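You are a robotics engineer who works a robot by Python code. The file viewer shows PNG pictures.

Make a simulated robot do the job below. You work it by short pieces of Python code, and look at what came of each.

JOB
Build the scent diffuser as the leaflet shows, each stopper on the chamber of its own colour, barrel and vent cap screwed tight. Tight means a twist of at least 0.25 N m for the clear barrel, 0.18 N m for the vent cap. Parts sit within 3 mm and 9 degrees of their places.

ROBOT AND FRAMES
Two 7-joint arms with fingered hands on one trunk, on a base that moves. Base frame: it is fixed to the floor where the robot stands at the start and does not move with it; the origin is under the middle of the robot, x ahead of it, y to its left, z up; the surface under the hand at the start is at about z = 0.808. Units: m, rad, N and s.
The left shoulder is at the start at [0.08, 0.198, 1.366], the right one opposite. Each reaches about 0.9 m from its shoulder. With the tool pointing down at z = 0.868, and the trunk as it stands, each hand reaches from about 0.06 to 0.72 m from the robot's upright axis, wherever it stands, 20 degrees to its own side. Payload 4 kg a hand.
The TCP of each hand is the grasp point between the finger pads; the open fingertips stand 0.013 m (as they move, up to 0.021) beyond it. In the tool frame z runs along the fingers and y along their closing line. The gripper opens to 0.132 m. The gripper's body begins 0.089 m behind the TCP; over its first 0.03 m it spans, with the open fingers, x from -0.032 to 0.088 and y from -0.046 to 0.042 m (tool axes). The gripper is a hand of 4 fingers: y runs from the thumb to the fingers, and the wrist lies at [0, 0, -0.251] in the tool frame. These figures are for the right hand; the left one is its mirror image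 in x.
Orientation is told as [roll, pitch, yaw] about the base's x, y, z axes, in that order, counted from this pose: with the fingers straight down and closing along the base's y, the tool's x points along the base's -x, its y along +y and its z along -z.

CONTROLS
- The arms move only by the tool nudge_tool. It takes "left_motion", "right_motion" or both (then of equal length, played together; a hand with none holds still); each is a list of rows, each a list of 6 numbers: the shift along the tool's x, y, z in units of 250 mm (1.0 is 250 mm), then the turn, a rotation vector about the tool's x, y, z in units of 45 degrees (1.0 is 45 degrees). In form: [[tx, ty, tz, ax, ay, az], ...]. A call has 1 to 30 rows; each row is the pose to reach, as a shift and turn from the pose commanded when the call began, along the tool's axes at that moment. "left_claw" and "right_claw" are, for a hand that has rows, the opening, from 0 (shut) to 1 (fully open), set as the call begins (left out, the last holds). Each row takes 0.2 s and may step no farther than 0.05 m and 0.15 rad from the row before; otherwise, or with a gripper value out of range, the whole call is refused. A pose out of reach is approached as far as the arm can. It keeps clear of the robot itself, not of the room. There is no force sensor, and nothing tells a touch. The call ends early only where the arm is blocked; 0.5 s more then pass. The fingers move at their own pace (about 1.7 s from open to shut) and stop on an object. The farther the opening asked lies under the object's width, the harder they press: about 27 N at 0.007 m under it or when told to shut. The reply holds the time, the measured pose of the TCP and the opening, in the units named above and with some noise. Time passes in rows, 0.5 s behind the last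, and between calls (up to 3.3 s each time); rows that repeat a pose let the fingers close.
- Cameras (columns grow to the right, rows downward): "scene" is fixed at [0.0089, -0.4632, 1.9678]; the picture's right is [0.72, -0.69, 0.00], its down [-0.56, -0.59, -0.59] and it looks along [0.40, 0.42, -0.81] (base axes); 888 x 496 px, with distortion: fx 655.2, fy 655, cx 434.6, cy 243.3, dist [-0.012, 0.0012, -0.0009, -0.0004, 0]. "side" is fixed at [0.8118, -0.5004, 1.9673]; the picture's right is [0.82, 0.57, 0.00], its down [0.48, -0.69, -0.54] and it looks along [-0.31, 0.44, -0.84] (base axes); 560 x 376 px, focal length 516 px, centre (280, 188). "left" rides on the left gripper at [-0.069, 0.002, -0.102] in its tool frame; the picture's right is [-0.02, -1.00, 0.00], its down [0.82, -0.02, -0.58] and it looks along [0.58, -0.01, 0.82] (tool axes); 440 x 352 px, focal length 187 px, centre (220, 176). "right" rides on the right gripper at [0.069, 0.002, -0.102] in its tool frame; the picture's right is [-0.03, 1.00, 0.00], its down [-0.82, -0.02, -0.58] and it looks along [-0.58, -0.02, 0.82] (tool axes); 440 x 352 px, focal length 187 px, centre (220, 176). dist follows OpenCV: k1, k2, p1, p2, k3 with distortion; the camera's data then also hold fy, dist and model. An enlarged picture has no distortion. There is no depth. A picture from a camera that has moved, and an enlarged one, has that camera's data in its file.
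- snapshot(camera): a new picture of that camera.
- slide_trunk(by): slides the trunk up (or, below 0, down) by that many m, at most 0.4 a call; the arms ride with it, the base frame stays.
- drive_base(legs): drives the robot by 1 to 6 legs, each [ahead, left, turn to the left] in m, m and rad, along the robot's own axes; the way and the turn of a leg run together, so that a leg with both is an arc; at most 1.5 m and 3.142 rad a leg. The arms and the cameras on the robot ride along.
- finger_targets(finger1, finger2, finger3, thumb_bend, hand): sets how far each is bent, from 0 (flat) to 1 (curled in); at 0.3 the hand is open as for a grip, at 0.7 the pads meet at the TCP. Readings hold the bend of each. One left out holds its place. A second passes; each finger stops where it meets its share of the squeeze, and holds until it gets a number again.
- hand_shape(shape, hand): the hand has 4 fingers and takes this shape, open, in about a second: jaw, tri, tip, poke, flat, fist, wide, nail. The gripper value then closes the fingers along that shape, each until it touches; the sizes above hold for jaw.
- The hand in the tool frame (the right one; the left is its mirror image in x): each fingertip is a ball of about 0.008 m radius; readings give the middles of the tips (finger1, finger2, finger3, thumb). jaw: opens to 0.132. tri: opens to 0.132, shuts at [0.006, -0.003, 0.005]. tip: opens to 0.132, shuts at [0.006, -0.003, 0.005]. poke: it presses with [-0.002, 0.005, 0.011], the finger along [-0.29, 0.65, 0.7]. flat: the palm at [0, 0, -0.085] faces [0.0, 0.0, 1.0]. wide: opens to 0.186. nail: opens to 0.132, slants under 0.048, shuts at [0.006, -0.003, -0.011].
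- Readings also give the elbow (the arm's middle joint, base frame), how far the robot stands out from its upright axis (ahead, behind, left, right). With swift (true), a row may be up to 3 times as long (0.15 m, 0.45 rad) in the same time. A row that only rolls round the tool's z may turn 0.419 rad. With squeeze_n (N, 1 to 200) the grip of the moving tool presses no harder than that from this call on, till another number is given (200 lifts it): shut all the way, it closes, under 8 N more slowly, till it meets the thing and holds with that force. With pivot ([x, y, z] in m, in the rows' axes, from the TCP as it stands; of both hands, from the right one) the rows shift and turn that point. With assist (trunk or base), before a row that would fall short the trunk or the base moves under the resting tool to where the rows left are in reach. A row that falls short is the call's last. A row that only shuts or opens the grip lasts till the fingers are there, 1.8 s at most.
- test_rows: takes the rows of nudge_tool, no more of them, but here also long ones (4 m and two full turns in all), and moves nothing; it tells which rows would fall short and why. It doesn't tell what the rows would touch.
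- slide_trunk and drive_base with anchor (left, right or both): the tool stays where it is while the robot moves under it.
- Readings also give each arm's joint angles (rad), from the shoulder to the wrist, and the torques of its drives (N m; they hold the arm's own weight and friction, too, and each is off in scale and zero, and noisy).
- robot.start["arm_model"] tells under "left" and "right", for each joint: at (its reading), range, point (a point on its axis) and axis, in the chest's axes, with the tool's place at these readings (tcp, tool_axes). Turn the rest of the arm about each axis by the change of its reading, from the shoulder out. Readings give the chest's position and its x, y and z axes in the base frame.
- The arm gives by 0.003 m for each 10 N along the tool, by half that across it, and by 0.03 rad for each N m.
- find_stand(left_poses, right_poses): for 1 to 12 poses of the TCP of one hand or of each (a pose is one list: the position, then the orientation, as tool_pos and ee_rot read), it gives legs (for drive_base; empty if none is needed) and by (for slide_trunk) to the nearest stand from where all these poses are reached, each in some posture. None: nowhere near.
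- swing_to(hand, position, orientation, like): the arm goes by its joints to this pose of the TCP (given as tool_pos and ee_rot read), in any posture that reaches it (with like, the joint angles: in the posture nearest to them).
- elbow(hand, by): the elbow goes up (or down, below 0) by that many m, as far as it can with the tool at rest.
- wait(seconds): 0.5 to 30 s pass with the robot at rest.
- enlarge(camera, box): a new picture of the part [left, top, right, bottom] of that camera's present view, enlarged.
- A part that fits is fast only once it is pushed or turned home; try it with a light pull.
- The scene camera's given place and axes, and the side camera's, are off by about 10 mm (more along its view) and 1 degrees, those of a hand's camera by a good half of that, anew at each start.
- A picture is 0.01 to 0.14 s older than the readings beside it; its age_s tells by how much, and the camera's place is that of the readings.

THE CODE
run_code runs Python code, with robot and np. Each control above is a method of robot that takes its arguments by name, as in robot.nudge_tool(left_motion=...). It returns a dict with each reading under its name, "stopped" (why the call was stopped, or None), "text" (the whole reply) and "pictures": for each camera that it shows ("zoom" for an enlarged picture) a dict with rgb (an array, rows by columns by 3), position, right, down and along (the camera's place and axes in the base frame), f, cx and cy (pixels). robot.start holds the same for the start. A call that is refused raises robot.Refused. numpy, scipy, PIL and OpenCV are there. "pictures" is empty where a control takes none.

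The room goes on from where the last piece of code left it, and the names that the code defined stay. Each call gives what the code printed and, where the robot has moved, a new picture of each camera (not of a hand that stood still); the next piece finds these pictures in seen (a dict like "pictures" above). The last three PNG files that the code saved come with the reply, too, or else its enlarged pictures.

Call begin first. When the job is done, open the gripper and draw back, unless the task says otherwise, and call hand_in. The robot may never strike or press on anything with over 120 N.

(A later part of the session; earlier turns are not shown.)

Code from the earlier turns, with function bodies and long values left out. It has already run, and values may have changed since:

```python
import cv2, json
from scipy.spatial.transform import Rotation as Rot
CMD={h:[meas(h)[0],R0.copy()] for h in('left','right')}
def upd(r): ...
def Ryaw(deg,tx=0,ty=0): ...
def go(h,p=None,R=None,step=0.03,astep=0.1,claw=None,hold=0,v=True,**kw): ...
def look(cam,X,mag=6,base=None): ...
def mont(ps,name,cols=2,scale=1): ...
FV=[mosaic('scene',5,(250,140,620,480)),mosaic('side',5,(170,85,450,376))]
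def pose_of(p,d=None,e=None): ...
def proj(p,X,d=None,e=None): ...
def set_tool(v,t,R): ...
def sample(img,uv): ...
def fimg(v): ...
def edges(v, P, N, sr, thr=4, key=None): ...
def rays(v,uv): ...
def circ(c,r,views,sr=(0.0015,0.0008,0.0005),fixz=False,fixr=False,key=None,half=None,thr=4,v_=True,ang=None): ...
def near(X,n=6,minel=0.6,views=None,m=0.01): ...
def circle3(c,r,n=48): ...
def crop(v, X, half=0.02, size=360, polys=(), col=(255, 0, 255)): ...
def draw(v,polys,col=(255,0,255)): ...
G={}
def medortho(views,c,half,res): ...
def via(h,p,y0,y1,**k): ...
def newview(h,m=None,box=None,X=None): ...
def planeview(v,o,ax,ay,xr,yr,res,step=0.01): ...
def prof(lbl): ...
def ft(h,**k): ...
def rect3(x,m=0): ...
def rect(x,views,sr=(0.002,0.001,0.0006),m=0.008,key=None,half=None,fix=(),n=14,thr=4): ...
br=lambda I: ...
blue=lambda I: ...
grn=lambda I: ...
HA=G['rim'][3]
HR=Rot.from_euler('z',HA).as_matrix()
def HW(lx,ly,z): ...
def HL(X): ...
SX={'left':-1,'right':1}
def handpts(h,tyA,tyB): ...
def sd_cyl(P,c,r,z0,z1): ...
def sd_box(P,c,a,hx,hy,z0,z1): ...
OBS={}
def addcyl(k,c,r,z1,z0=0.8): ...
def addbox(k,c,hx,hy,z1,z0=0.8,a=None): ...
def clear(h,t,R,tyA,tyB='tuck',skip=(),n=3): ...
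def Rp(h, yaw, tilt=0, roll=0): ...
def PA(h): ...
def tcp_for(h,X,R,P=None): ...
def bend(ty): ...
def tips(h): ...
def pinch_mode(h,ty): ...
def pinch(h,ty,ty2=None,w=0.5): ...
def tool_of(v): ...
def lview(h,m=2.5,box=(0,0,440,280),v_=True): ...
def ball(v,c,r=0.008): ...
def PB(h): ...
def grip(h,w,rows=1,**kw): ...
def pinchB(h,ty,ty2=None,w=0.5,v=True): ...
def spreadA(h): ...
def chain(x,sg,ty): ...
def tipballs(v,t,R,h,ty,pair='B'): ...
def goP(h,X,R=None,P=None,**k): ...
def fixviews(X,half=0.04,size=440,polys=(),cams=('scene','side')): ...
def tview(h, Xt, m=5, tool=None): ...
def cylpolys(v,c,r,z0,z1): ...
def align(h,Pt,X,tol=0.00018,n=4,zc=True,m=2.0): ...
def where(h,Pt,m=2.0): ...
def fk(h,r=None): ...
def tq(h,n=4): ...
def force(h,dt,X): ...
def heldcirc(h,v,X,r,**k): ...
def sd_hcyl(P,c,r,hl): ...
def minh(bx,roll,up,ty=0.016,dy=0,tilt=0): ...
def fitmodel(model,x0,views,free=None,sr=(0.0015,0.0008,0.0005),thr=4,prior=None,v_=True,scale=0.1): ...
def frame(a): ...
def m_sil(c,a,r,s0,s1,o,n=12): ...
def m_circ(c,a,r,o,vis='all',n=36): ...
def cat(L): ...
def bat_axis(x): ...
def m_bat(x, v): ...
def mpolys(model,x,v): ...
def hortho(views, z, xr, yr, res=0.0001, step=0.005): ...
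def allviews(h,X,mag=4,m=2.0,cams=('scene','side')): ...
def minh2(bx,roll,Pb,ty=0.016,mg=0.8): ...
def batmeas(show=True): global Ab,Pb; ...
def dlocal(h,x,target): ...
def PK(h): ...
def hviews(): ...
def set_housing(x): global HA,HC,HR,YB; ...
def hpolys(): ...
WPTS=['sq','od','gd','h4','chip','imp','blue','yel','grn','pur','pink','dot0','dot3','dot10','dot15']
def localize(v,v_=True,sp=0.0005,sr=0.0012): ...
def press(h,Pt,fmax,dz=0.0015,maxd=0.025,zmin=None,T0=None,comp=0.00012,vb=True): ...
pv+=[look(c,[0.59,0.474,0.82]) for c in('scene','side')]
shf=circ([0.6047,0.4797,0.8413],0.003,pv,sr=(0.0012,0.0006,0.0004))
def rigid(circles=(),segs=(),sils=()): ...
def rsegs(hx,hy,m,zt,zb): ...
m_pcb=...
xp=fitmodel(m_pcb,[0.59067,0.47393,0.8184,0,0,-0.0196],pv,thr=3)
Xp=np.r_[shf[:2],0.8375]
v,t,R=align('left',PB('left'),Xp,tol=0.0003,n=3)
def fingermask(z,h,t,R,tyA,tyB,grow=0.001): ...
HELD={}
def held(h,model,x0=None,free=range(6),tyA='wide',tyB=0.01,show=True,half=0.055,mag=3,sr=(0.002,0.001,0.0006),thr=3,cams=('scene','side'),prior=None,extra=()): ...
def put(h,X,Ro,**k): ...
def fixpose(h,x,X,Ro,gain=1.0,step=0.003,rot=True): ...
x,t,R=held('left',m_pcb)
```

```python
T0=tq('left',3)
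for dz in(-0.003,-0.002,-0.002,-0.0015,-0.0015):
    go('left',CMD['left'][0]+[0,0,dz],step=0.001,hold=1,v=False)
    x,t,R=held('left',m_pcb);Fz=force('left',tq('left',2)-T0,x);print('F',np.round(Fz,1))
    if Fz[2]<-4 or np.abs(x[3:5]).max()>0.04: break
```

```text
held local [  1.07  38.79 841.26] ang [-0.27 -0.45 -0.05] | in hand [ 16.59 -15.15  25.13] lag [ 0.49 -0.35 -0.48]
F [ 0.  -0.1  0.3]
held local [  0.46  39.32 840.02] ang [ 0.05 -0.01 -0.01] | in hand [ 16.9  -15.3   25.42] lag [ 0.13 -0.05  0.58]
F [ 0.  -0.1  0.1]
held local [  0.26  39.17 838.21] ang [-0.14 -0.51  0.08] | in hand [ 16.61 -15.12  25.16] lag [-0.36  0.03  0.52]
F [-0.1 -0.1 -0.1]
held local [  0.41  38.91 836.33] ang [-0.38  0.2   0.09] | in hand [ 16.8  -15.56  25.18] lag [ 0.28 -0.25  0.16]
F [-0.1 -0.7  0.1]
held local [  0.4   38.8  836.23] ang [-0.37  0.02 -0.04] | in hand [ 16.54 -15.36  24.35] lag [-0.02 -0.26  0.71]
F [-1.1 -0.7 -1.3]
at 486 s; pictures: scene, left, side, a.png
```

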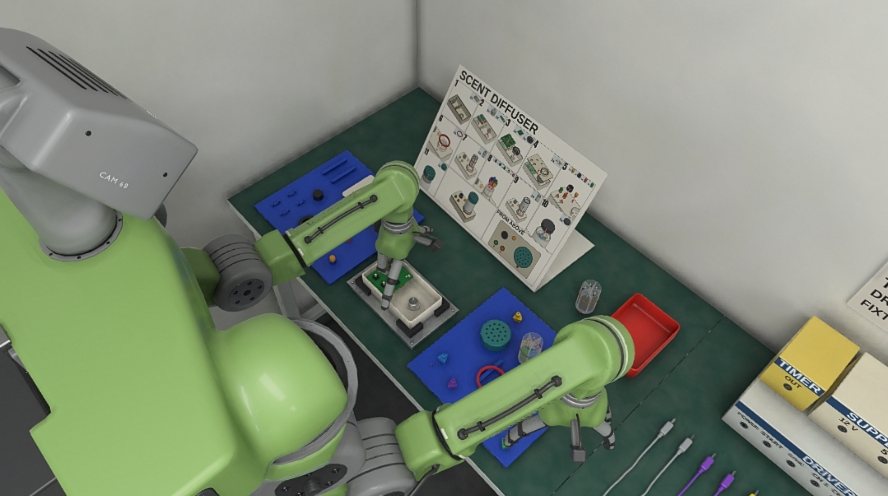

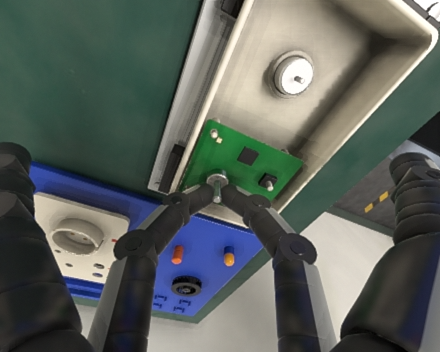

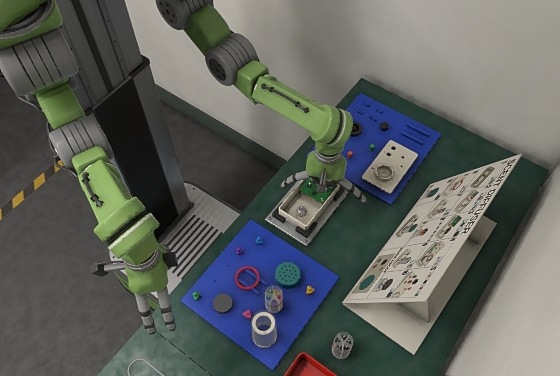

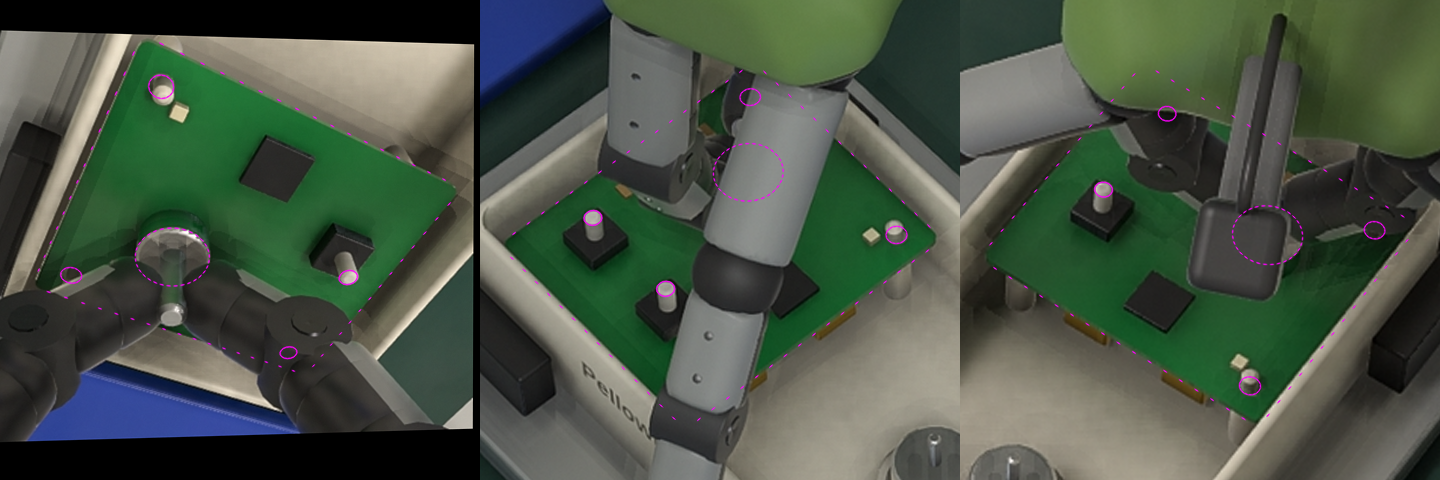

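```python
c0=press('left',PB('left'),5,dz=0.001,maxd=0.005,T0=T0)
x,t,R=held('left',m_pcb,show=False)
go('left',c0+[0,0,0.0005],step=0.001,v=False)
pinchB('left',0.0155)
go('left',CMD['left'][0]+[0,0,0.05],step=0.008)
upd(robot.hand_shape(shape='jaw',hand='left'))
go('left',[0.47,0.12,0.915],Ryaw(-120));go('left',[0.475,0.075,0.90],Ryaw(-180),hold=1)
HCIRC=[((0,-0.036,0.8205),0.0134)]
v=lview('left',3);mv=[v]
go('left',[0.47,0.12,0.91],Ryaw(-270),hold=1);mv.append(lview('left',3))
go('left',[0.45,0.25,0.92],Ryaw(-180));go('left',[0.45,0.385,0.90],Ryaw(-180),hold=1)
iv=[lview('left',3)]
xr=rect(G['rim'],hviews(),key=br,half='far',fix=(2,4,5),n=30);set_housing(xr)
mv+=[look(c,HW(0,-0.036,0.83)) for c in('scene','side')]
xp=fitmodel(m_pcb,np.r_[HW(0.0003,0.039,0.8363),0,0,HA],mv[:2]+hviews(),thr=3);print(HL(xp)*1e3)
def m_motor(x,v):
    o,_=pose_of(v);a=np.array([0,0,1.]);c=x[:3]
    return cat(m_circ(c,a,0.00996,o,'all',48)+m_sil(c,a,x[3],0.002,x[4]-0.001,o,8)+m_circ(c+a*x[4],a,x[3]*0.9,o,'far',16))
xm=fitmodel(m_motor,np.r_[HW(0,-0.036,0.8302),0.0015,0.009],mv,sr=(0.0012,0.0007,0.0004));print(HL(xm)*1e3)
mont([draw(crop(z,xm[:3]+[0,0,0.003],0.016,350),mpolys(m_motor,xm,z)) for z in mv]+[crop(iv[0],G['imp'],0.03,350)],'a.png',5)
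addbox('pcbin',HW(0,0.039,0),0.038,0.033,0.8365);addcyl('potin',HW(0.014,0.045,0),0.008,0.844);addcyl('shaftin',HW(0.014,0.045,0),0.003,0.862)
for z in(0.8415,0.844,0.846):
    for yaw in(-180,-195,-270):
        R=Rp('left',yaw);print(z,yaw,'4f',clear('left',HW(0,-0.036,z+0.005),R,0.028,0.028,skip=['motor','shaft']))
    R=Rp('left',-230);print(z,'B',clear('left',HW(0,-0.036,z)-R@PB('left'),R,'wide',0.033,skip=['motor','shaft']))
```

```text
cmd/meas/fk z:F  853.8/854.2/856.6:(0,0,-2.8) 852.8/854.4/854.8:(1,0,-4.9) 851.8/854.4/854.8:(1,-0,-5.0)
held local [  0.37  38.86 836.07] ang [-0.48  0.21  0.13] | in hand [ 16.51 -15.73  23.42] lag [0.29 0.01 2.62]
tips [[-18.7, 103.9, -12.9], [18.3, 16.2, 6.1], [18.2, -15.0, 4.7], [-19.2, -98.3, -11.2]] [0.01, 0.65, 0.65, 0.3]
left p [0.4915 0.1403 0.9107] err mm [0.6 1.8 0.5] rot err mrad [ 5. -4. -4.] w 0.1873 q [-0.14 -0.29  1.25  0.86  0.83 -2.29  1.36]
left p [0.4709 0.1204 0.915 ] err mm [0.9 0.4 0. ] rot err mrad [ 5. -5. -5.] w 0.1319 q [-0.2  -0.33  1.16  1.06  0.92 -2.41  0.59]
left p [0.4754 0.0761 0.9002] err mm [0.4 1.1 0.2] rot err mrad [ 9.  1. -7.] w 0.1319 q [-0.3  -0.19  0.95  1.13  0.92 -2.42 -0.35]
loc [ 0.52  0.18 -2.48 -0.65 -0.02 -0.07] n 90 1 med 0.162
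tool by vision - cmd [ 0.26  0.14 -0.4 ] [ 7.6  0.6 -3.9]
left p [0.4702 0.1197 0.9103] err mm [ 0.2 -0.3  0.3] rot err mrad [3. 2. 2.] w 0.1319 q [-0.2  -0.13  0.74  1.39  1.12 -2.67 -1.82]
loc [-0.24 -0.74  0.26 -0.16  0.09 -0.44] n 101 0 med 0.11
tool by vision - cmd [0.06 0.75 0.16] [2.2 2.6 0.9]
left p [0.4491 0.2502 0.9197] err mm [-0.9  0.2 -0.3] rot err mrad [-0. -6. -0.] w 0.1319 q [ 0.14 -0.39  1.11  1.23  1.01 -2.53 -0.71]
left p [0.4512 0.3853 0.9023] err mm [1.2 0.3 2.3] rot err mrad [ 2. -5. -4.] w 0.1319 q [ 0.47 -0.15  0.88  1.19  0.96 -2.46 -1.09]
loc [ 1.14 -0.49 -0.64  0.19 -0.44 -0.35] n 119 5 med 0.084
tool by vision - cmd [0.59 0.36 0.92] [ 1.8 -4.4 -2.6]
rect [469.22 108.96 846.1  -18.45  43.99  78.04] deg -1.06 n 120 inl 0.73
housing [469.3  109.33] -1.06
fit [470.27 147.94 836.25  -6.7    3.41 -16.99] n [98, 143, 140, 129] inl 0.53
[  0.2571  38.6218 836.2523]
fit [468.94  73.31 829.89   1.4    7.48] n [58, 61, 53, 57] inl 0.5
[  0.3083 -36.0204 829.8924]
0.8415 -180 4f [(-3.2, 'wall-y'), (5.7, 'pcbin'), (9.5, 'postD')]
0.8415 -195 4f [(-5.4, 'wall-y'), (3.3, 'pcbin'), (7.4, 'wall+x')]
0.8415 -270 4f [(-1.7, 'wall+x'), (-1.7, 'wall-x'), (12.4, 'wall-y')]
0.8415 B [(3.5, 'wall+x'), (3.5, 'wall-x'), (5.3, 'wall-y')]
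0.844 -180 4f [(-1.6, 'wall-y'), (7.3, 'pcbin'), (10.8, 'postD')]
0.844 -195 4f [(-3.9, 'wall-y'), (4.9, 'pcbin'), (7.9, 'wall+x')]
0.844 -270 4f [(-0.1, 'wall+x'), (-0.1, 'wall-x'), (12.4, 'wall-y')]
0.844 B [(4.8, 'wall+x'), (4.8, 'wall-x'), (6.4, 'wall-y')]
0.846 -180 4f [(-0.3, 'wall-y'), (8.6, 'pcbin'), (11.9, 'postD')]
0.846 -195 4f [(-2.7, 'wall-y'), (6.2, 'pcbin'), (8.3, 'wall+x')]
0.846 -270 4f [(1.2, 'wall+x'), (1.2, 'wall-x'), (12.5, 'wall-y')]
0.846 B [(5.7, 'wall+x'), (5.7, 'wall-x'), (7.3, 'wall-y')]
at 508 s; pictures: scene, left, side, a.png
```

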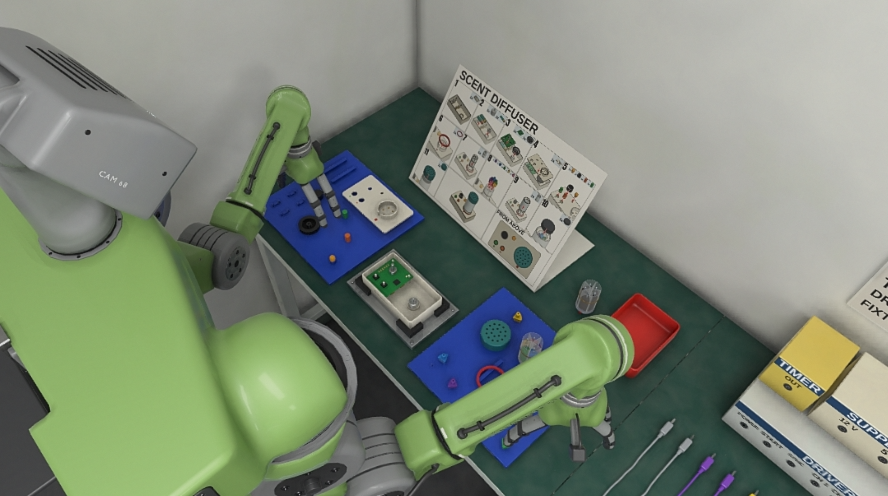

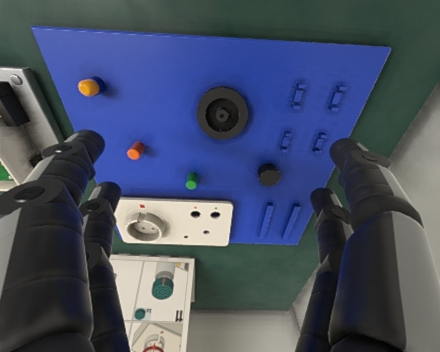

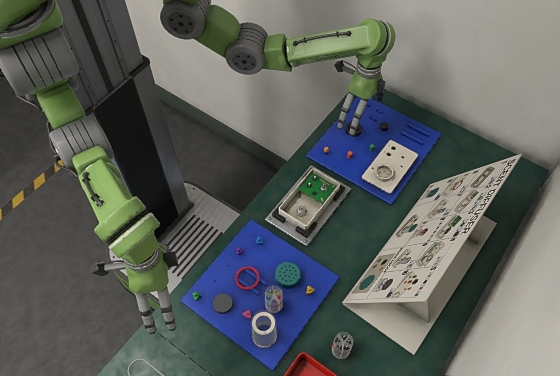

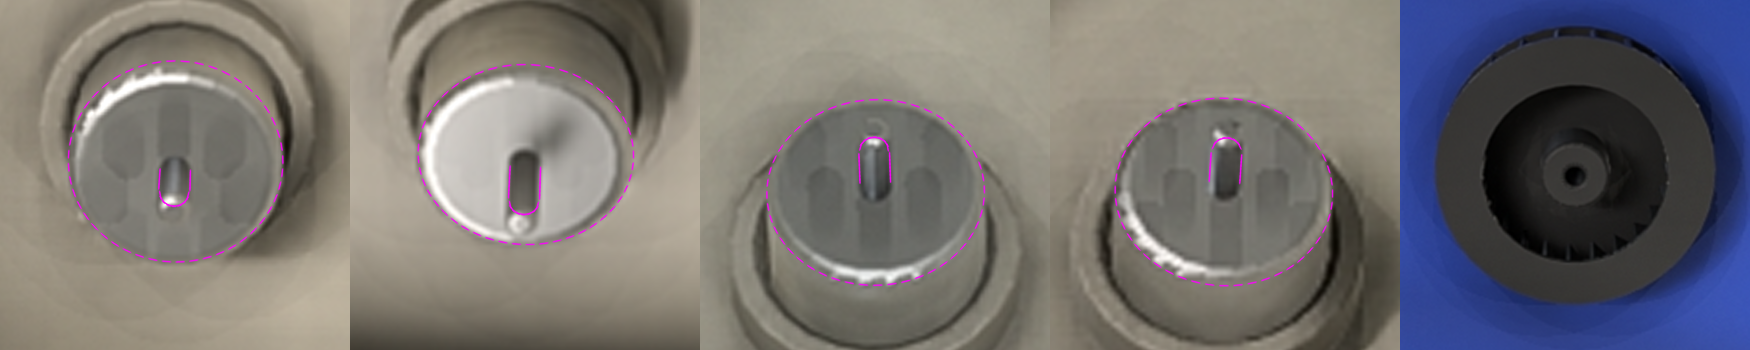

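```python
shaft=xm[:3].copy()
def m_round(circles,sils=()):
    base=rigid(circles,(),sils)
    return base
m_imp=rigid([((0,0,0),0.024,'all'),((0,0,0),0.0157,'all'),((0,0,0),0.0055,'all'),((0,0,0),0.00175,'all'),((0,0,-0.0118),0.024,'near')])
ivs=iv+near(G['imp'][:3],5)+FV
for r in(0.024,0.0157,0.0055,0.00175): circ(G['imp'][:3],r,ivs,sr=(0.0008,0.0005),thr=2)
xi=fitmodel(m_imp,np.r_[G['imp'][:3],0,0,0],ivs,free=range(5),thr=2)
for k,(a,b) in enumerate([(0.4217,0.476),(0.4667,0.475)]): addbox('cradle%d'%k,(a,b),0.012,0.022,0.819)
WPTS.remove('imp')
Xp=np.r_[xi[:2],0.8178]
for yaw in(-230,-200,-180):
    R=Rp('left',yaw);print(yaw,clear('left',Xp-R@PB('left'),R,'wide',0.0365,skip=['imp']))
grip('left',0.057);spreadA('left');pinchB('left',0.0365)
R=Rp('left',-230)
goP('left',Xp+[0,0,0.05],R);goP('left',Xp+[0,0,0.018],step=0.01,hold=1)
v,t,R=align('left',PB('left'),Xp+[0,0,0.018],tol=0.0004,n=2)
go('left',CMD['left'][0]+[0,0,-0.017],step=0.005,hold=1)
v,t,R=align('left',PB('left'),Xp,tol=0.0003,n=3)
mont([crop(v,Xp,0.05,400,tipballs(v,t,R,'left',0.0365)+mpolys(m_imp,xi,v))]+fixviews(Xp,0.05,size=400),'b.png',3)
```

```text
circ [438.21 388.23 819.27  24.06] n 510 inl 0.68
circ [438.22 388.22 819.49  15.85] n 564 inl 0.75
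circ [438.19 388.13 819.24   5.59] n 521 inl 0.49
circ [438.21 388.18 819.81   1.74] n 563 inl 0.7
fit [438.2  388.17 819.51  14.61 -10.44   0.  ] n [141, 123, 142, 138, 135, 117, 137, 129] inl 0.56
-230 [(0.8, 'matL'), (13.9, 'cradle1'), (20.9, 'knob')]
-200 [(0.8, 'matL'), (9.3, 'cradle0'), (14.5, 'cradle1')]
-180 [(0.8, 'matL'), (3.1, 'led'), (10.1, 'cradle0')]
tips [[-18.8, 36.3, 5.6], [18.4, 35.2, 6.0], [18.1, -35.4, 5.9], [-18.0, -37.4, 6.2]] w 0.0553
tips [[-17.3, 103.1, -12.1], [18.6, 37.8, 6.2], [17.4, -38.5, 5.1], [-18.6, -97.8, -11.3]] [0.0, 0.52, 0.52, 0.18]
left p [0.4251 0.4039 0.8728] err mm [-1.5  1.9  0. ] rot err mrad [-4.  0.  3.] w 0.1866 q [ 0.54 -0.12  0.68  1.34  0.94 -2.44 -2.04]
left p [0.4271 0.4007 0.8417] err mm [ 0.5 -1.3  0.9] rot err mrad [ 1. -0.  1.] w 0.1867 q [ 0.53 -0.09  0.58  1.34  0.84 -2.29 -2.14]
 align [0.35 0.64 0.16] rot [ 1.7 -0.5  1.6]
 align [ 0.3  -0.15 -0.45] rot [ 3.6 -3.5  3. ]
left p [0.4273 0.4035 0.8249] err mm [0.3 1.  1. ] rot err mrad [ 3. -2.  3.] w 0.1868 q [ 0.54 -0.07  0.53  1.32  0.79 -2.22 -2.19]
 align [-0.42 -1.17 -2.13] rot [ 2.2 -2.2  3.4]
 align [-0.06  0.35 -0.01] rot [ 3.  -2.7  3.4]
 align [-0.19  0.79  0.51] rot [ 2.2 -3.3  3.5]
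at 521 s; pictures: scene, left, side, b.png
```

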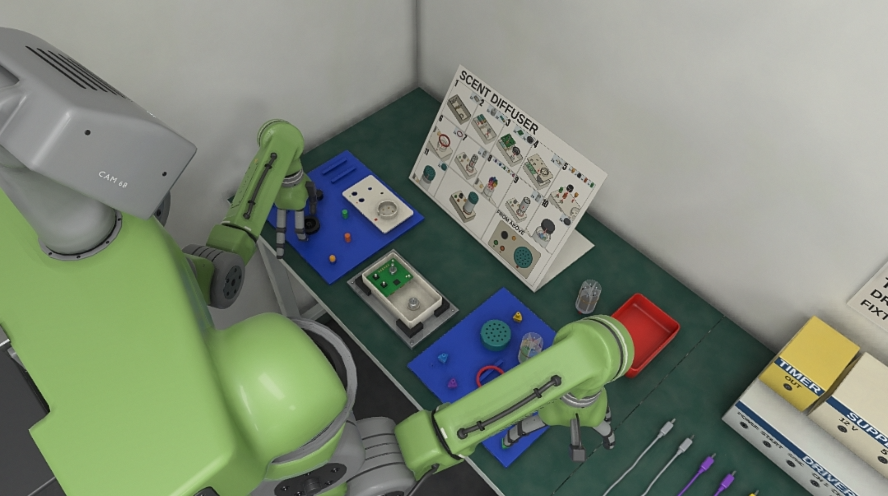

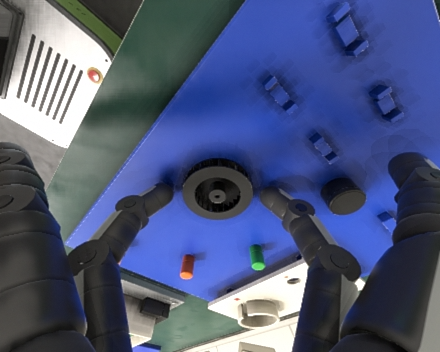

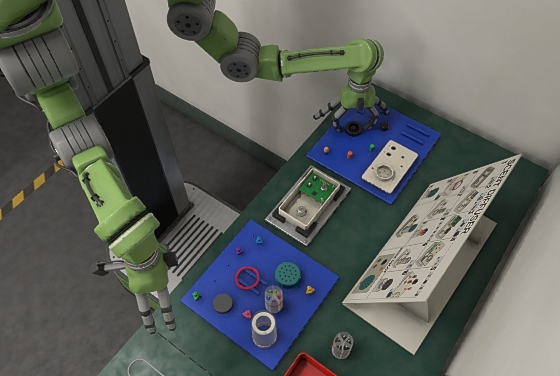

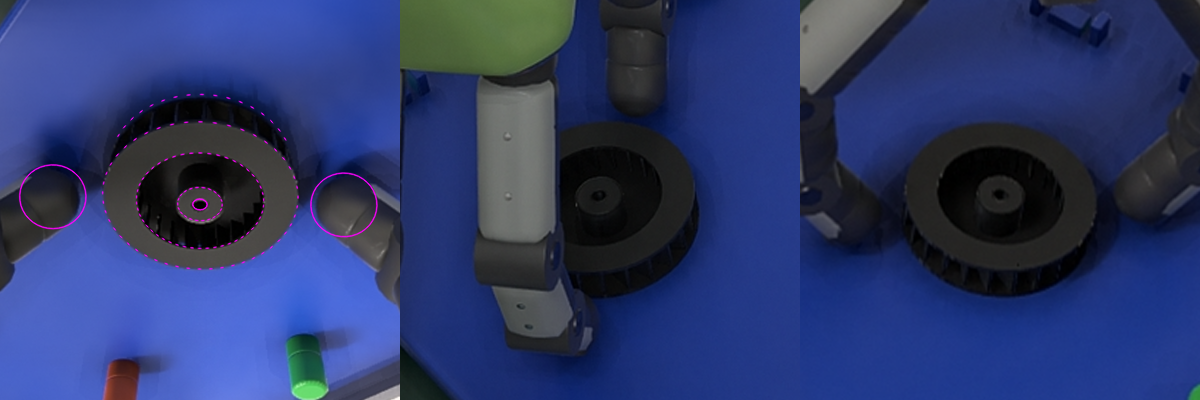

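```python
go('left',CMD['left'][0]+[-0.0001,0.0005,0.0003],hold=1,v=False)
v,X=where('left',PB('left'));print((X-Xp)*1e3)
pinchB('left',0.0288,w=1.0)
go('left',CMD['left'][0]+[0,0,0.025],step=0.004,hold=2)
m_imp=rigid([((0,0,0),0.02403,'far'),((0,0,0),0.0158,'near'),((0,0,0),0.0055,'far'),((0,0,0),0.00175,'all'),((0,0,-0.0118),0.024,'near')],(),[((0,0),0.024,-0.011,-0.001)])
xi=fitmodel(m_imp,np.r_[G['imp'][:3],0,0,0],ivs,free=range(5),thr=2)
x,t,R=held('left',m_imp,np.r_[xi[:2],xi[2]+0.025,0,0,0],free=range(5),tyB=0.03,half=0.04,mag=4,thr=2,sr=(0.002,0.001,0.0006))
```

```text
at [437.74 388.13 817.62] lag vs cmd [-0.3  -0.43  0.32] [ 2.7 -2.3  3.2] tq [0.87, 10.49, 10.09, 4.2, -0.08, -0.09, -0.07]
[-0.4643 -0.0431 -0.1769]
tips [[-18.6, 104.5, -13.1], [17.9, 36.4, 4.1], [17.8, -22.9, 4.2], [-18.6, -97.8, -11.3]] [0.0, 0.53, 0.62, 0.18]
left p [0.4255 0.402  0.8473] err mm [-0.9 -0.3 -0. ] rot err mrad [ 3. -4.  5.] w 0.187 q [ 0.53 -0.1   0.6   1.34  0.85 -2.32 -2.12]
fit [438.24 388.25 819.41   3.17  -4.43   0.  ] n [96, 84, 99, 100, 95, 71, 95, 97] inl 0.65
held local [-36.23 278.56 844.54] ang [0.3  3.62 1.07] | in hand [17.77 -1.17  2.9 ] lag [-0.56 -0.99  0.12]
at 526 s; pictures: scene, left, side, a.png
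```

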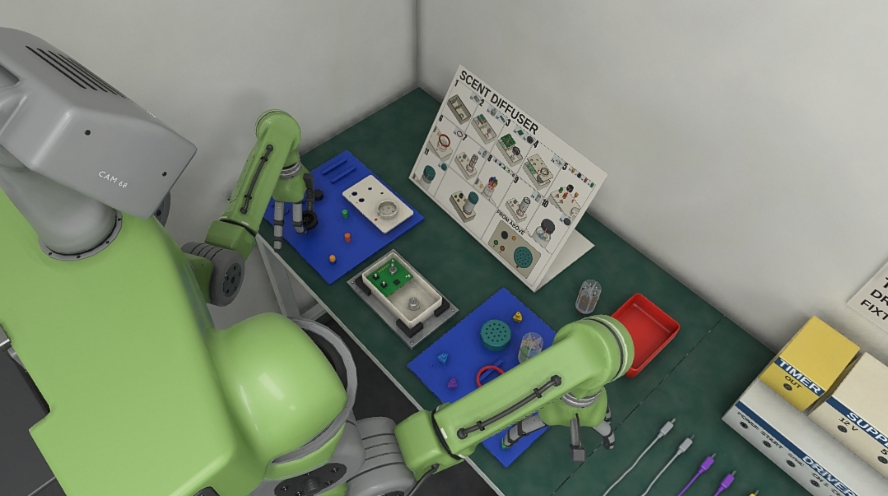

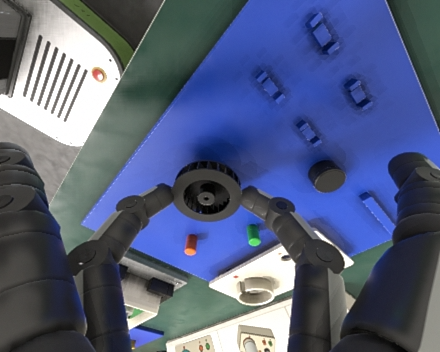

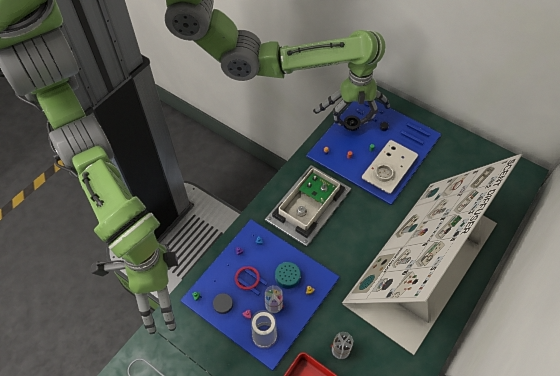

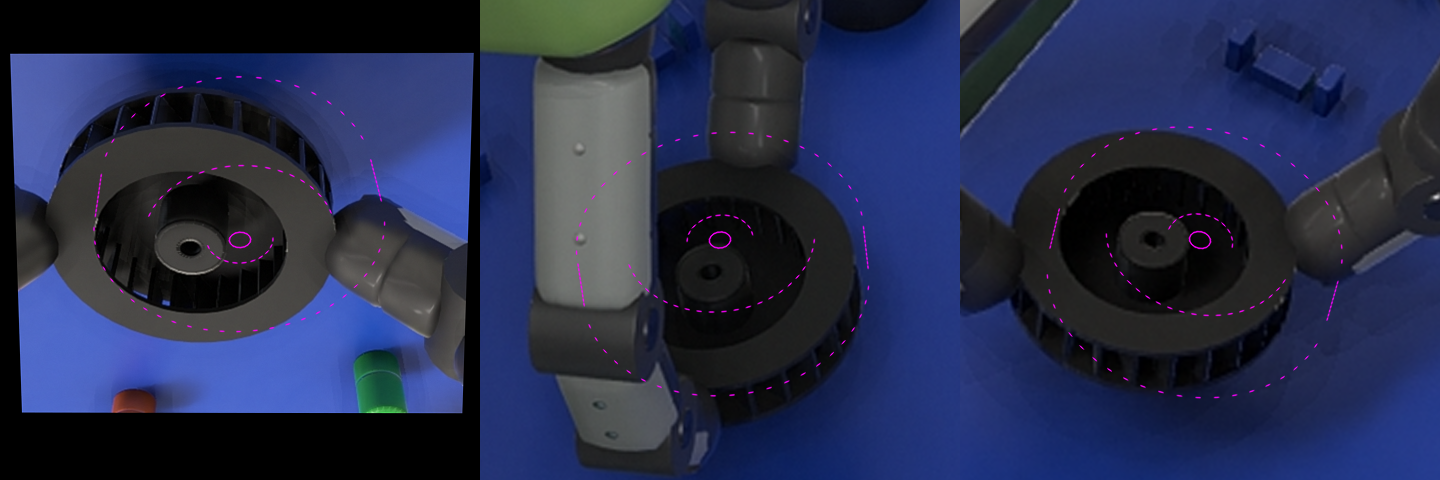

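```python
_handpts=handpts
def handpts(h,tyA,tyB):
    s=SX[h];a=tyA if isinstance(tyA,tuple) else (tyA,tyA);b=tyB if isinstance(tyB,tuple) else (tyB,tyB)
    L=[chain(s*0.018,1,a[0]),chain(s*0.018,-1,a[1]),chain(-s*0.018,1,b[0]),chain(-s*0.018,-1,b[1]),(np.array([[s*0.072,0,-0.105]]),np.array([0.022]))]
    return np.vstack([l[0] for l in L]),np.concatenate([l[1] for l in L])
tyI=(0.0364,0.0229)
X0=t+R@np.array([0.018,0.0068,0.003])
x,t,R=held('left',m_imp,np.r_[X0,0,0,0],free=range(5),tyB=tyI,half=0.04,mag=4,thr=2,sr=(0.002,0.001,0.0006))
x,t,R=held('left',m_imp,None,free=range(5),tyB=tyI,half=0.04,mag=4,thr=2,sr=(0.001,0.0006))
for yaw in(-236,-232,-228,-224):
    Rr=Rp('left',yaw);print(yaw,clear('left',np.r_[shaft[:2],0.8435]-Rr@HELD['left'][0],Rr,'wide',(0.040,0.0265),skip=['motor','shaft']))
```

```text
held local [-41.94 272.71 846.09] ang [ 1.57 -0.63  1.05] | in hand [18.37  7.    1.27] lag [-0.52 -0.99  0.09]
held local [-41.99 272.73 846.15] ang [ 1.52 -0.48  1.06] | in hand [18.35  6.97  1.25] lag [-0.58 -1.    0.13]
-236 [(-1.2, 'wall+x'), (1.6, 'wall-x'), (9.0, 'wall-y')]
-232 [(0.3, 'wall+x'), (3.1, 'wall-x'), (6.9, 'wall-y')]
-228 [(2.0, 'wall+x'), (4.8, 'wall-x'), (4.9, 'wall-y')]
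-224 [(3.0, 'wall-y'), (3.5, 'wall+x'), (4.9, 'wall+y')]
at 526 s; pictures: a.png
```

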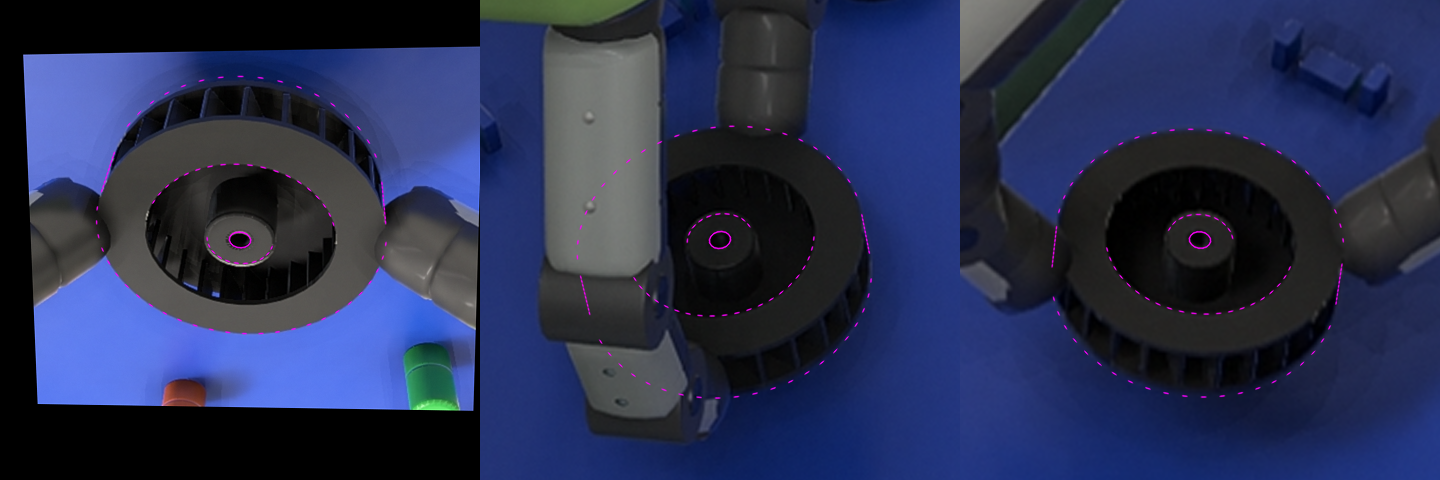

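```python
def mk_imp(zb): return rigid([((0,0,0),0.02403,'far'),((0,0,0),0.0158,'near'),((0,0,0),0.0055,'far'),((0,0,0),0.00175,'all'),((0,0,zb),0.024,'near')],(),[((0,0),0.024,-0.009,-0.001)])
v,(t,R),zz=allviews('left',x[:3],4)
for z in zz: fingermask(z,'left',t,R,'wide',tyI)
xx=fitmodel(lambda q,v:mk_imp(q[6])(q[:6],v),np.r_[x,-0.0102],zz,free=[0,1,2,3,4,6],thr=2,sr=(0.001,0.0006))
m_imp=mk_imp(xx[6])
x,t,R=held('left',m_imp,xx[:6],free=range(5),tyB=tyI,half=0.04,mag=4,thr=2,sr=(0.001,0.0006),show=False)
def level_R(h,yaw):
    # object orientation (upright) that leaves the hand near this yaw
    Rt=HELD[h][1];Rw=Ryaw(yaw)@Rt;return Rot.from_euler('z',np.arctan2(Rw[1,0],Rw[0,0])).as_matrix()
def upright(x):
    Rw=Rot.from_rotvec(x[3:6]).as_matrix();return Rot.from_euler('z',np.arctan2(Rw[1,0],Rw[0,0])).as_matrix()
go('left',CMD['left'][0]+[0,0,0.05],step=0.015,v=False)
Ro=level_R('left',-225)
put('left',np.r_[shaft[:2],0.895],Ro,step=0.02)
put('left',np.r_[shaft[:2],0.868],Ro,step=0.008,hold=1)
def hI(show=True): 
    x,t,R=held('left',m_imp,None,free=range(5),tyB=tyI,half=0.04,mag=4,thr=2,sr=(0.0015,0.0008,0.0005),show=show)
    b=x[:3]-0.011*Rot.from_rotvec(x[3:6]).as_matrix()[:,2];print('   bottom - shaft',np.round((b-np.r_[shaft[:2],0.8405])*1e3,2));return x,t,R
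x,t,R=hI(False)
v,T,zz=allviews('left',shaft,6);xm2=fitmodel(m_motor,xm,zz[:1],free=[0,1],sr=(0.001,0.0006,0.0004));print((xm2-xm)*1e3)
fixpose('left',x,np.r_[shaft[:2],0.8545],upright(x));x,t,R=hI()
```

```text
fit [432.47 382.73 846.07  26.98 -10.45   0.06  -9.36] n [82, 59, 84] inl 0.71
held local [-41.91 272.68 846.1 ] ang [ 1.7  -0.55  1.06] | in hand [18.4   6.98  1.26] lag [-0.53 -1.    0.09]
left p [0.4624 0.0909 0.8963] err mm [ 1.5 -0.4  0.5] rot err mrad [ 6. -0. -2.] w 0.187 q [-0.26 -0.23  0.91  1.24  0.98 -2.46 -1.14]
left p [0.4618 0.0924 0.8694] err mm [0.9 1.1 0.6] rot err mrad [ 6. -0. -2.] w 0.187 q [-0.26 -0.21  0.82  1.25  0.9  -2.36 -1.22]
held local [  0.49 -36.08 868.31] ang [-0.06  0.09  5.66] | in hand [18.61  7.01  1.42] lag [0.1  0.11 0.57]
   bottom - shaft [ 0.17 -0.08 16.81]
fit [468.84  72.64 829.89   1.4    7.48] n [22] inl 0.45
[-0.1014 -0.6671  0.      0.      0.    ]
held local [  0.07 -35.67 853.33] ang [ 0.15 -0.08  5.63] | in hand [18.59  6.96  1.4 ] lag [-0.14  0.42 -0.59]
   bottom - shaft [-0.22  0.38  1.83]
at 534 s; pictures: scene, left, side, a.png
```

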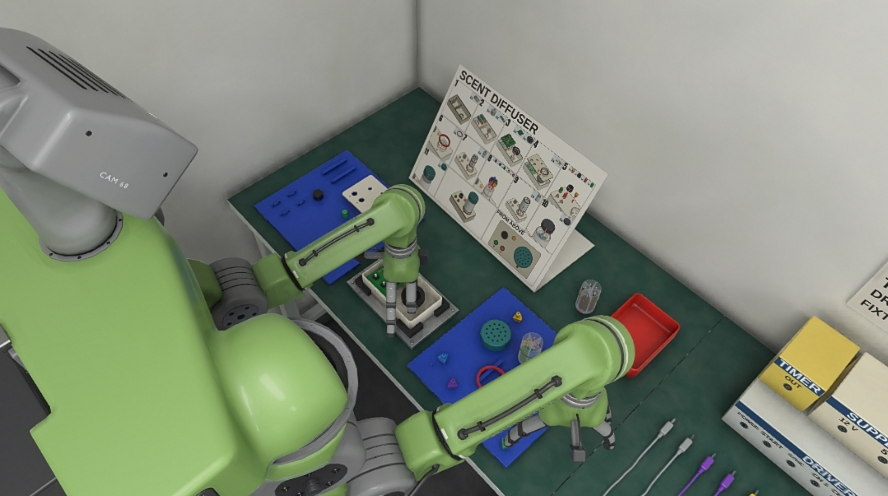

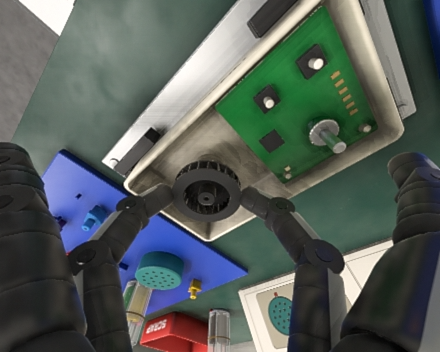

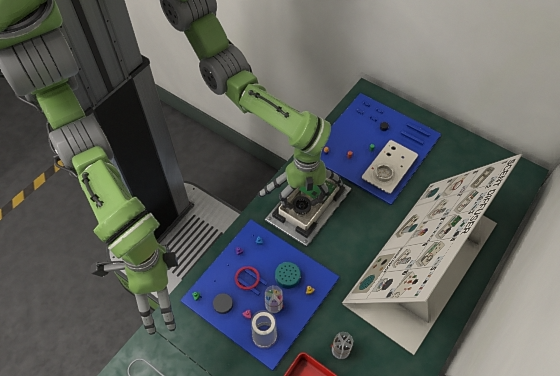

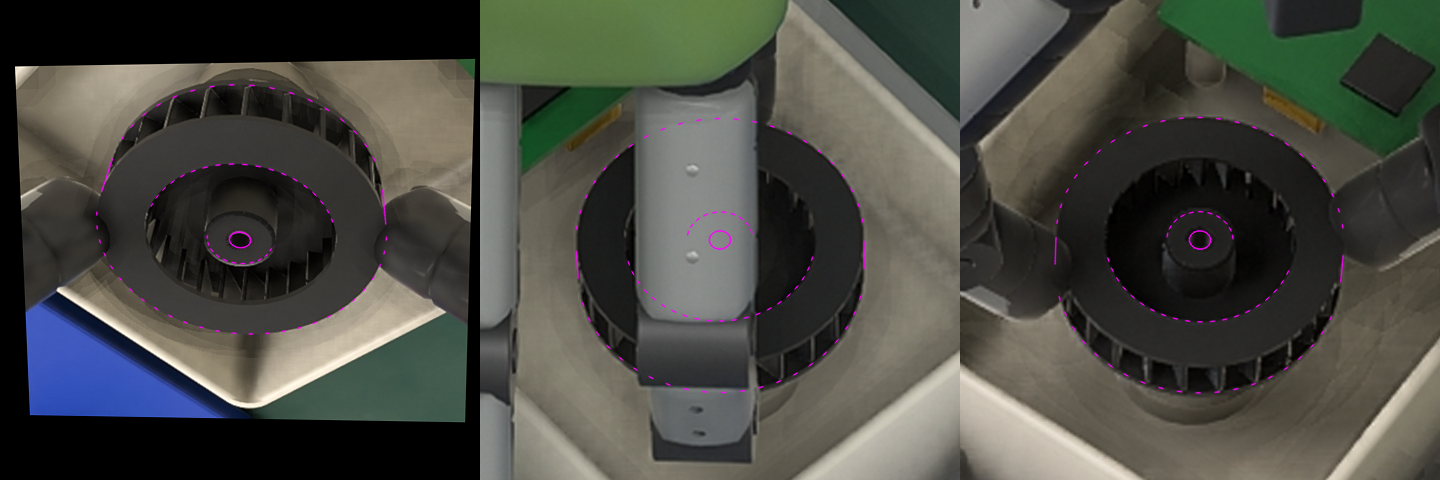

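```python
fixpose('left',x,np.r_[shaft[:2],0.8525],upright(x),0.8);x,t,R=hI(False)
T0=tq('left',3)
for dz in(-0.0015,-0.0015,-0.0015,-0.002,-0.002,-0.002):
    d=np.clip((shaft[:2]-x[:2])*0.6,-0.0003,0.0003)
    go('left',CMD['left'][0]+np.r_[d,dz],step=0.001,hold=1,v=False)
    x,t,R=hI();Fz=force('left',tq('left',2)-T0,x);print('F',np.round(Fz,1))
    if Fz[2]<-3.5 or np.abs(x[3:5]).max()>0.06: break
```

```text
held local [  0.07 -35.82 853.48] ang [ 0.02 -0.1   5.64] | in hand [18.65  7.01  1.48] lag [-0.33  0.64  0.27]
   bottom - shaft [-0.21  0.21  1.98]
held local [  0.44 -36.27 851.88] ang [ 0.07 -0.24  5.65] | in hand [18.67  7.03  1.52] lag [-0.12  0.34  0.23]
   bottom - shaft [ 0.17 -0.23  0.38]
F [-0.1  0.1  0.1]
held local [  0.45 -36.08 850.52] ang [-0.02 -0.17  5.67] | in hand [18.66  6.97  1.5 ] lag [-0.06  0.31  0.35]
   bottom - shaft [ 0.18 -0.07 -0.98]
F [-0.  -0.1 -0.5]
held local [  0.45 -35.89 848.53] ang [-0.08 -0.18  5.67] | in hand [18.65  6.95  1.47] lag [ 0.01  0.45 -0.17]
   bottom - shaft [ 0.17  0.11 -2.97]
F [ 0.3  0.  -0.3]
held local [  0.39 -35.77 846.42] ang [ 0.21 -0.24  5.69] | in hand [18.56  7.09  1.39] lag [ 0.19  0.68 -0.37]
   bottom - shaft [ 0.13  0.3  -5.08]
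F [ 0.3  0.1 -0.5]
held local [ -0.11 -36.03 844.26] ang [ 0.   -0.24  5.67] | in hand [18.63  7.05  1.47] lag [-0.32  0.6  -0.45]
   bottom - shaft [-0.37  0.   -7.24]
F [ 0.6 -0.  -0.5]
held local [  0.17 -35.77 842.89] ang [ 0.03 -0.17  5.66] | in hand [18.5   7.08  1.3 ] lag [-0.18  0.78  0.02]
   bottom - shaft [-0.1   0.26 -8.61]
F [-0.2  0.1 -0.2]
at 543 s; pictures: scene, left, side, a.png
```

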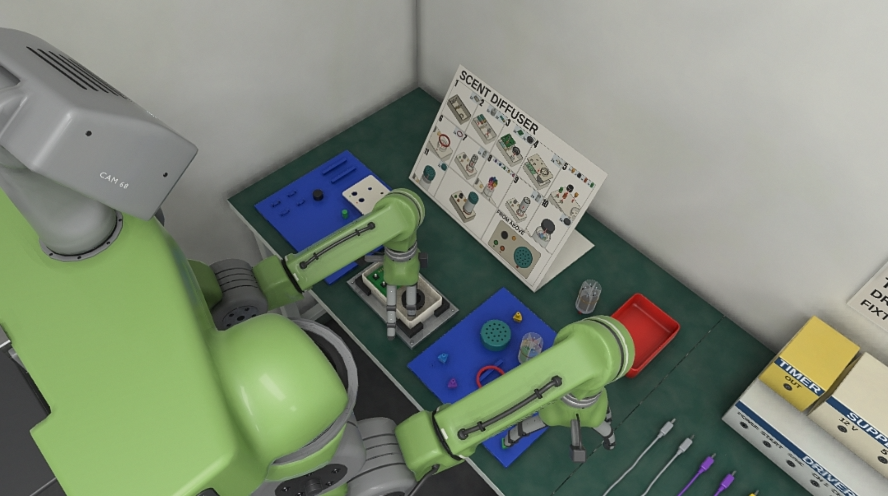

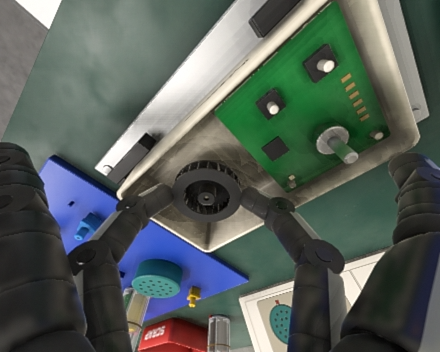

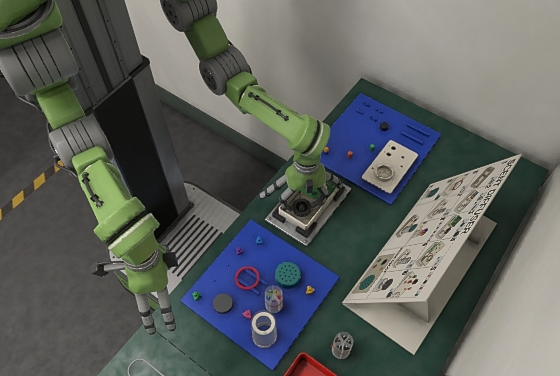

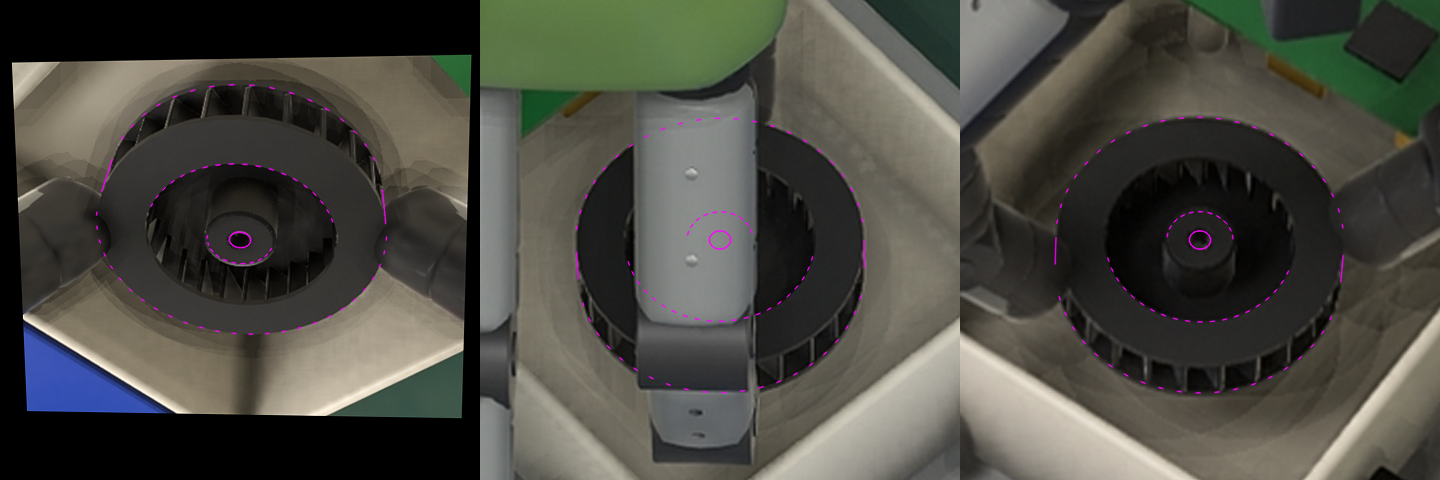

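```python
c0=press('left',HELD['left'][0],8,dz=0.001,maxd=0.007,T0=T0)
x,t,R=hI(False);print(clear('left',t,R,'wide',(0.040,0.0265),skip=['motor','shaft']))
go('left',c0+[0,0,-0.0005],step=0.001,hold=1,v=False)
x,t,R=hI(False);print(force('left',tq('left',2)-T0,x))
pinchB('left',0.0402,0.0268)
go('left',CMD['left'][0]+[0,0,0.01],step=0.003,v=False);go('left',CMD['left'][0]+[0,0,0.05],step=0.01,hold=1)
v,T,zz=allviews('left',np.r_[shaft[:2],0.842],4)
xi2=fitmodel(m_imp,np.r_[shaft[:2],0.8425,0,0,0],zz,free=range(5),thr=2,sr=(0.002,0.001,0.0006));print(HL(xi2)*1e3)
mont([draw(crop(z,xi2[:3],0.04,440),mpolys(m_imp,xi2,z)) for z in zz],'a.png',3)
```

```text
cmd/meas/fk z:F  842.0/843.8/847.7:(1,-3,-9.0)
localize: too few
held local [  1.04 -35.59 843.23] ang [-0.51 -0.08  5.75] | in hand [18.47  6.73  3.92] lag [0.4  0.66 4.11]
   bottom - shaft [ 0.77  0.32 -8.27]
[(4.4, 'wall+x'), (4.7, 'wall-y'), (7.3, 'wall-x')]
held local [  1.19 -35.1  843.48] ang [ 0.98 -1.25  5.51] | in hand [17.97  5.82  3.52] lag [0.36 0.22 3.36]
   bottom - shaft [ 1.13  1.11 -8.02]
[ 1.1987  0.4493 -5.1149]
tips [[-17.6, 103.0, -13.0], [18.8, 39.4, 4.6], [17.4, -27.4, 5.3], [-18.8, -104.8, -14.5]] [0.0, 0.5, 0.58, 0.14]
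left p [0.4609 0.0913 0.9031] err mm [-0.1  0.4 -0.2] rot err mrad [ 5. -4. -1.] w 0.188 q [-0.26 -0.25  0.95  1.23  1.   -2.48 -1.12]
fit [467.82  73.11 843.44  -0.19  -9.48   0.  ] n [98, 82, 98] inl 0.54
[ -0.8105 -36.2394 843.4391]
at 551 s; pictures: scene, left, side, a.png
```

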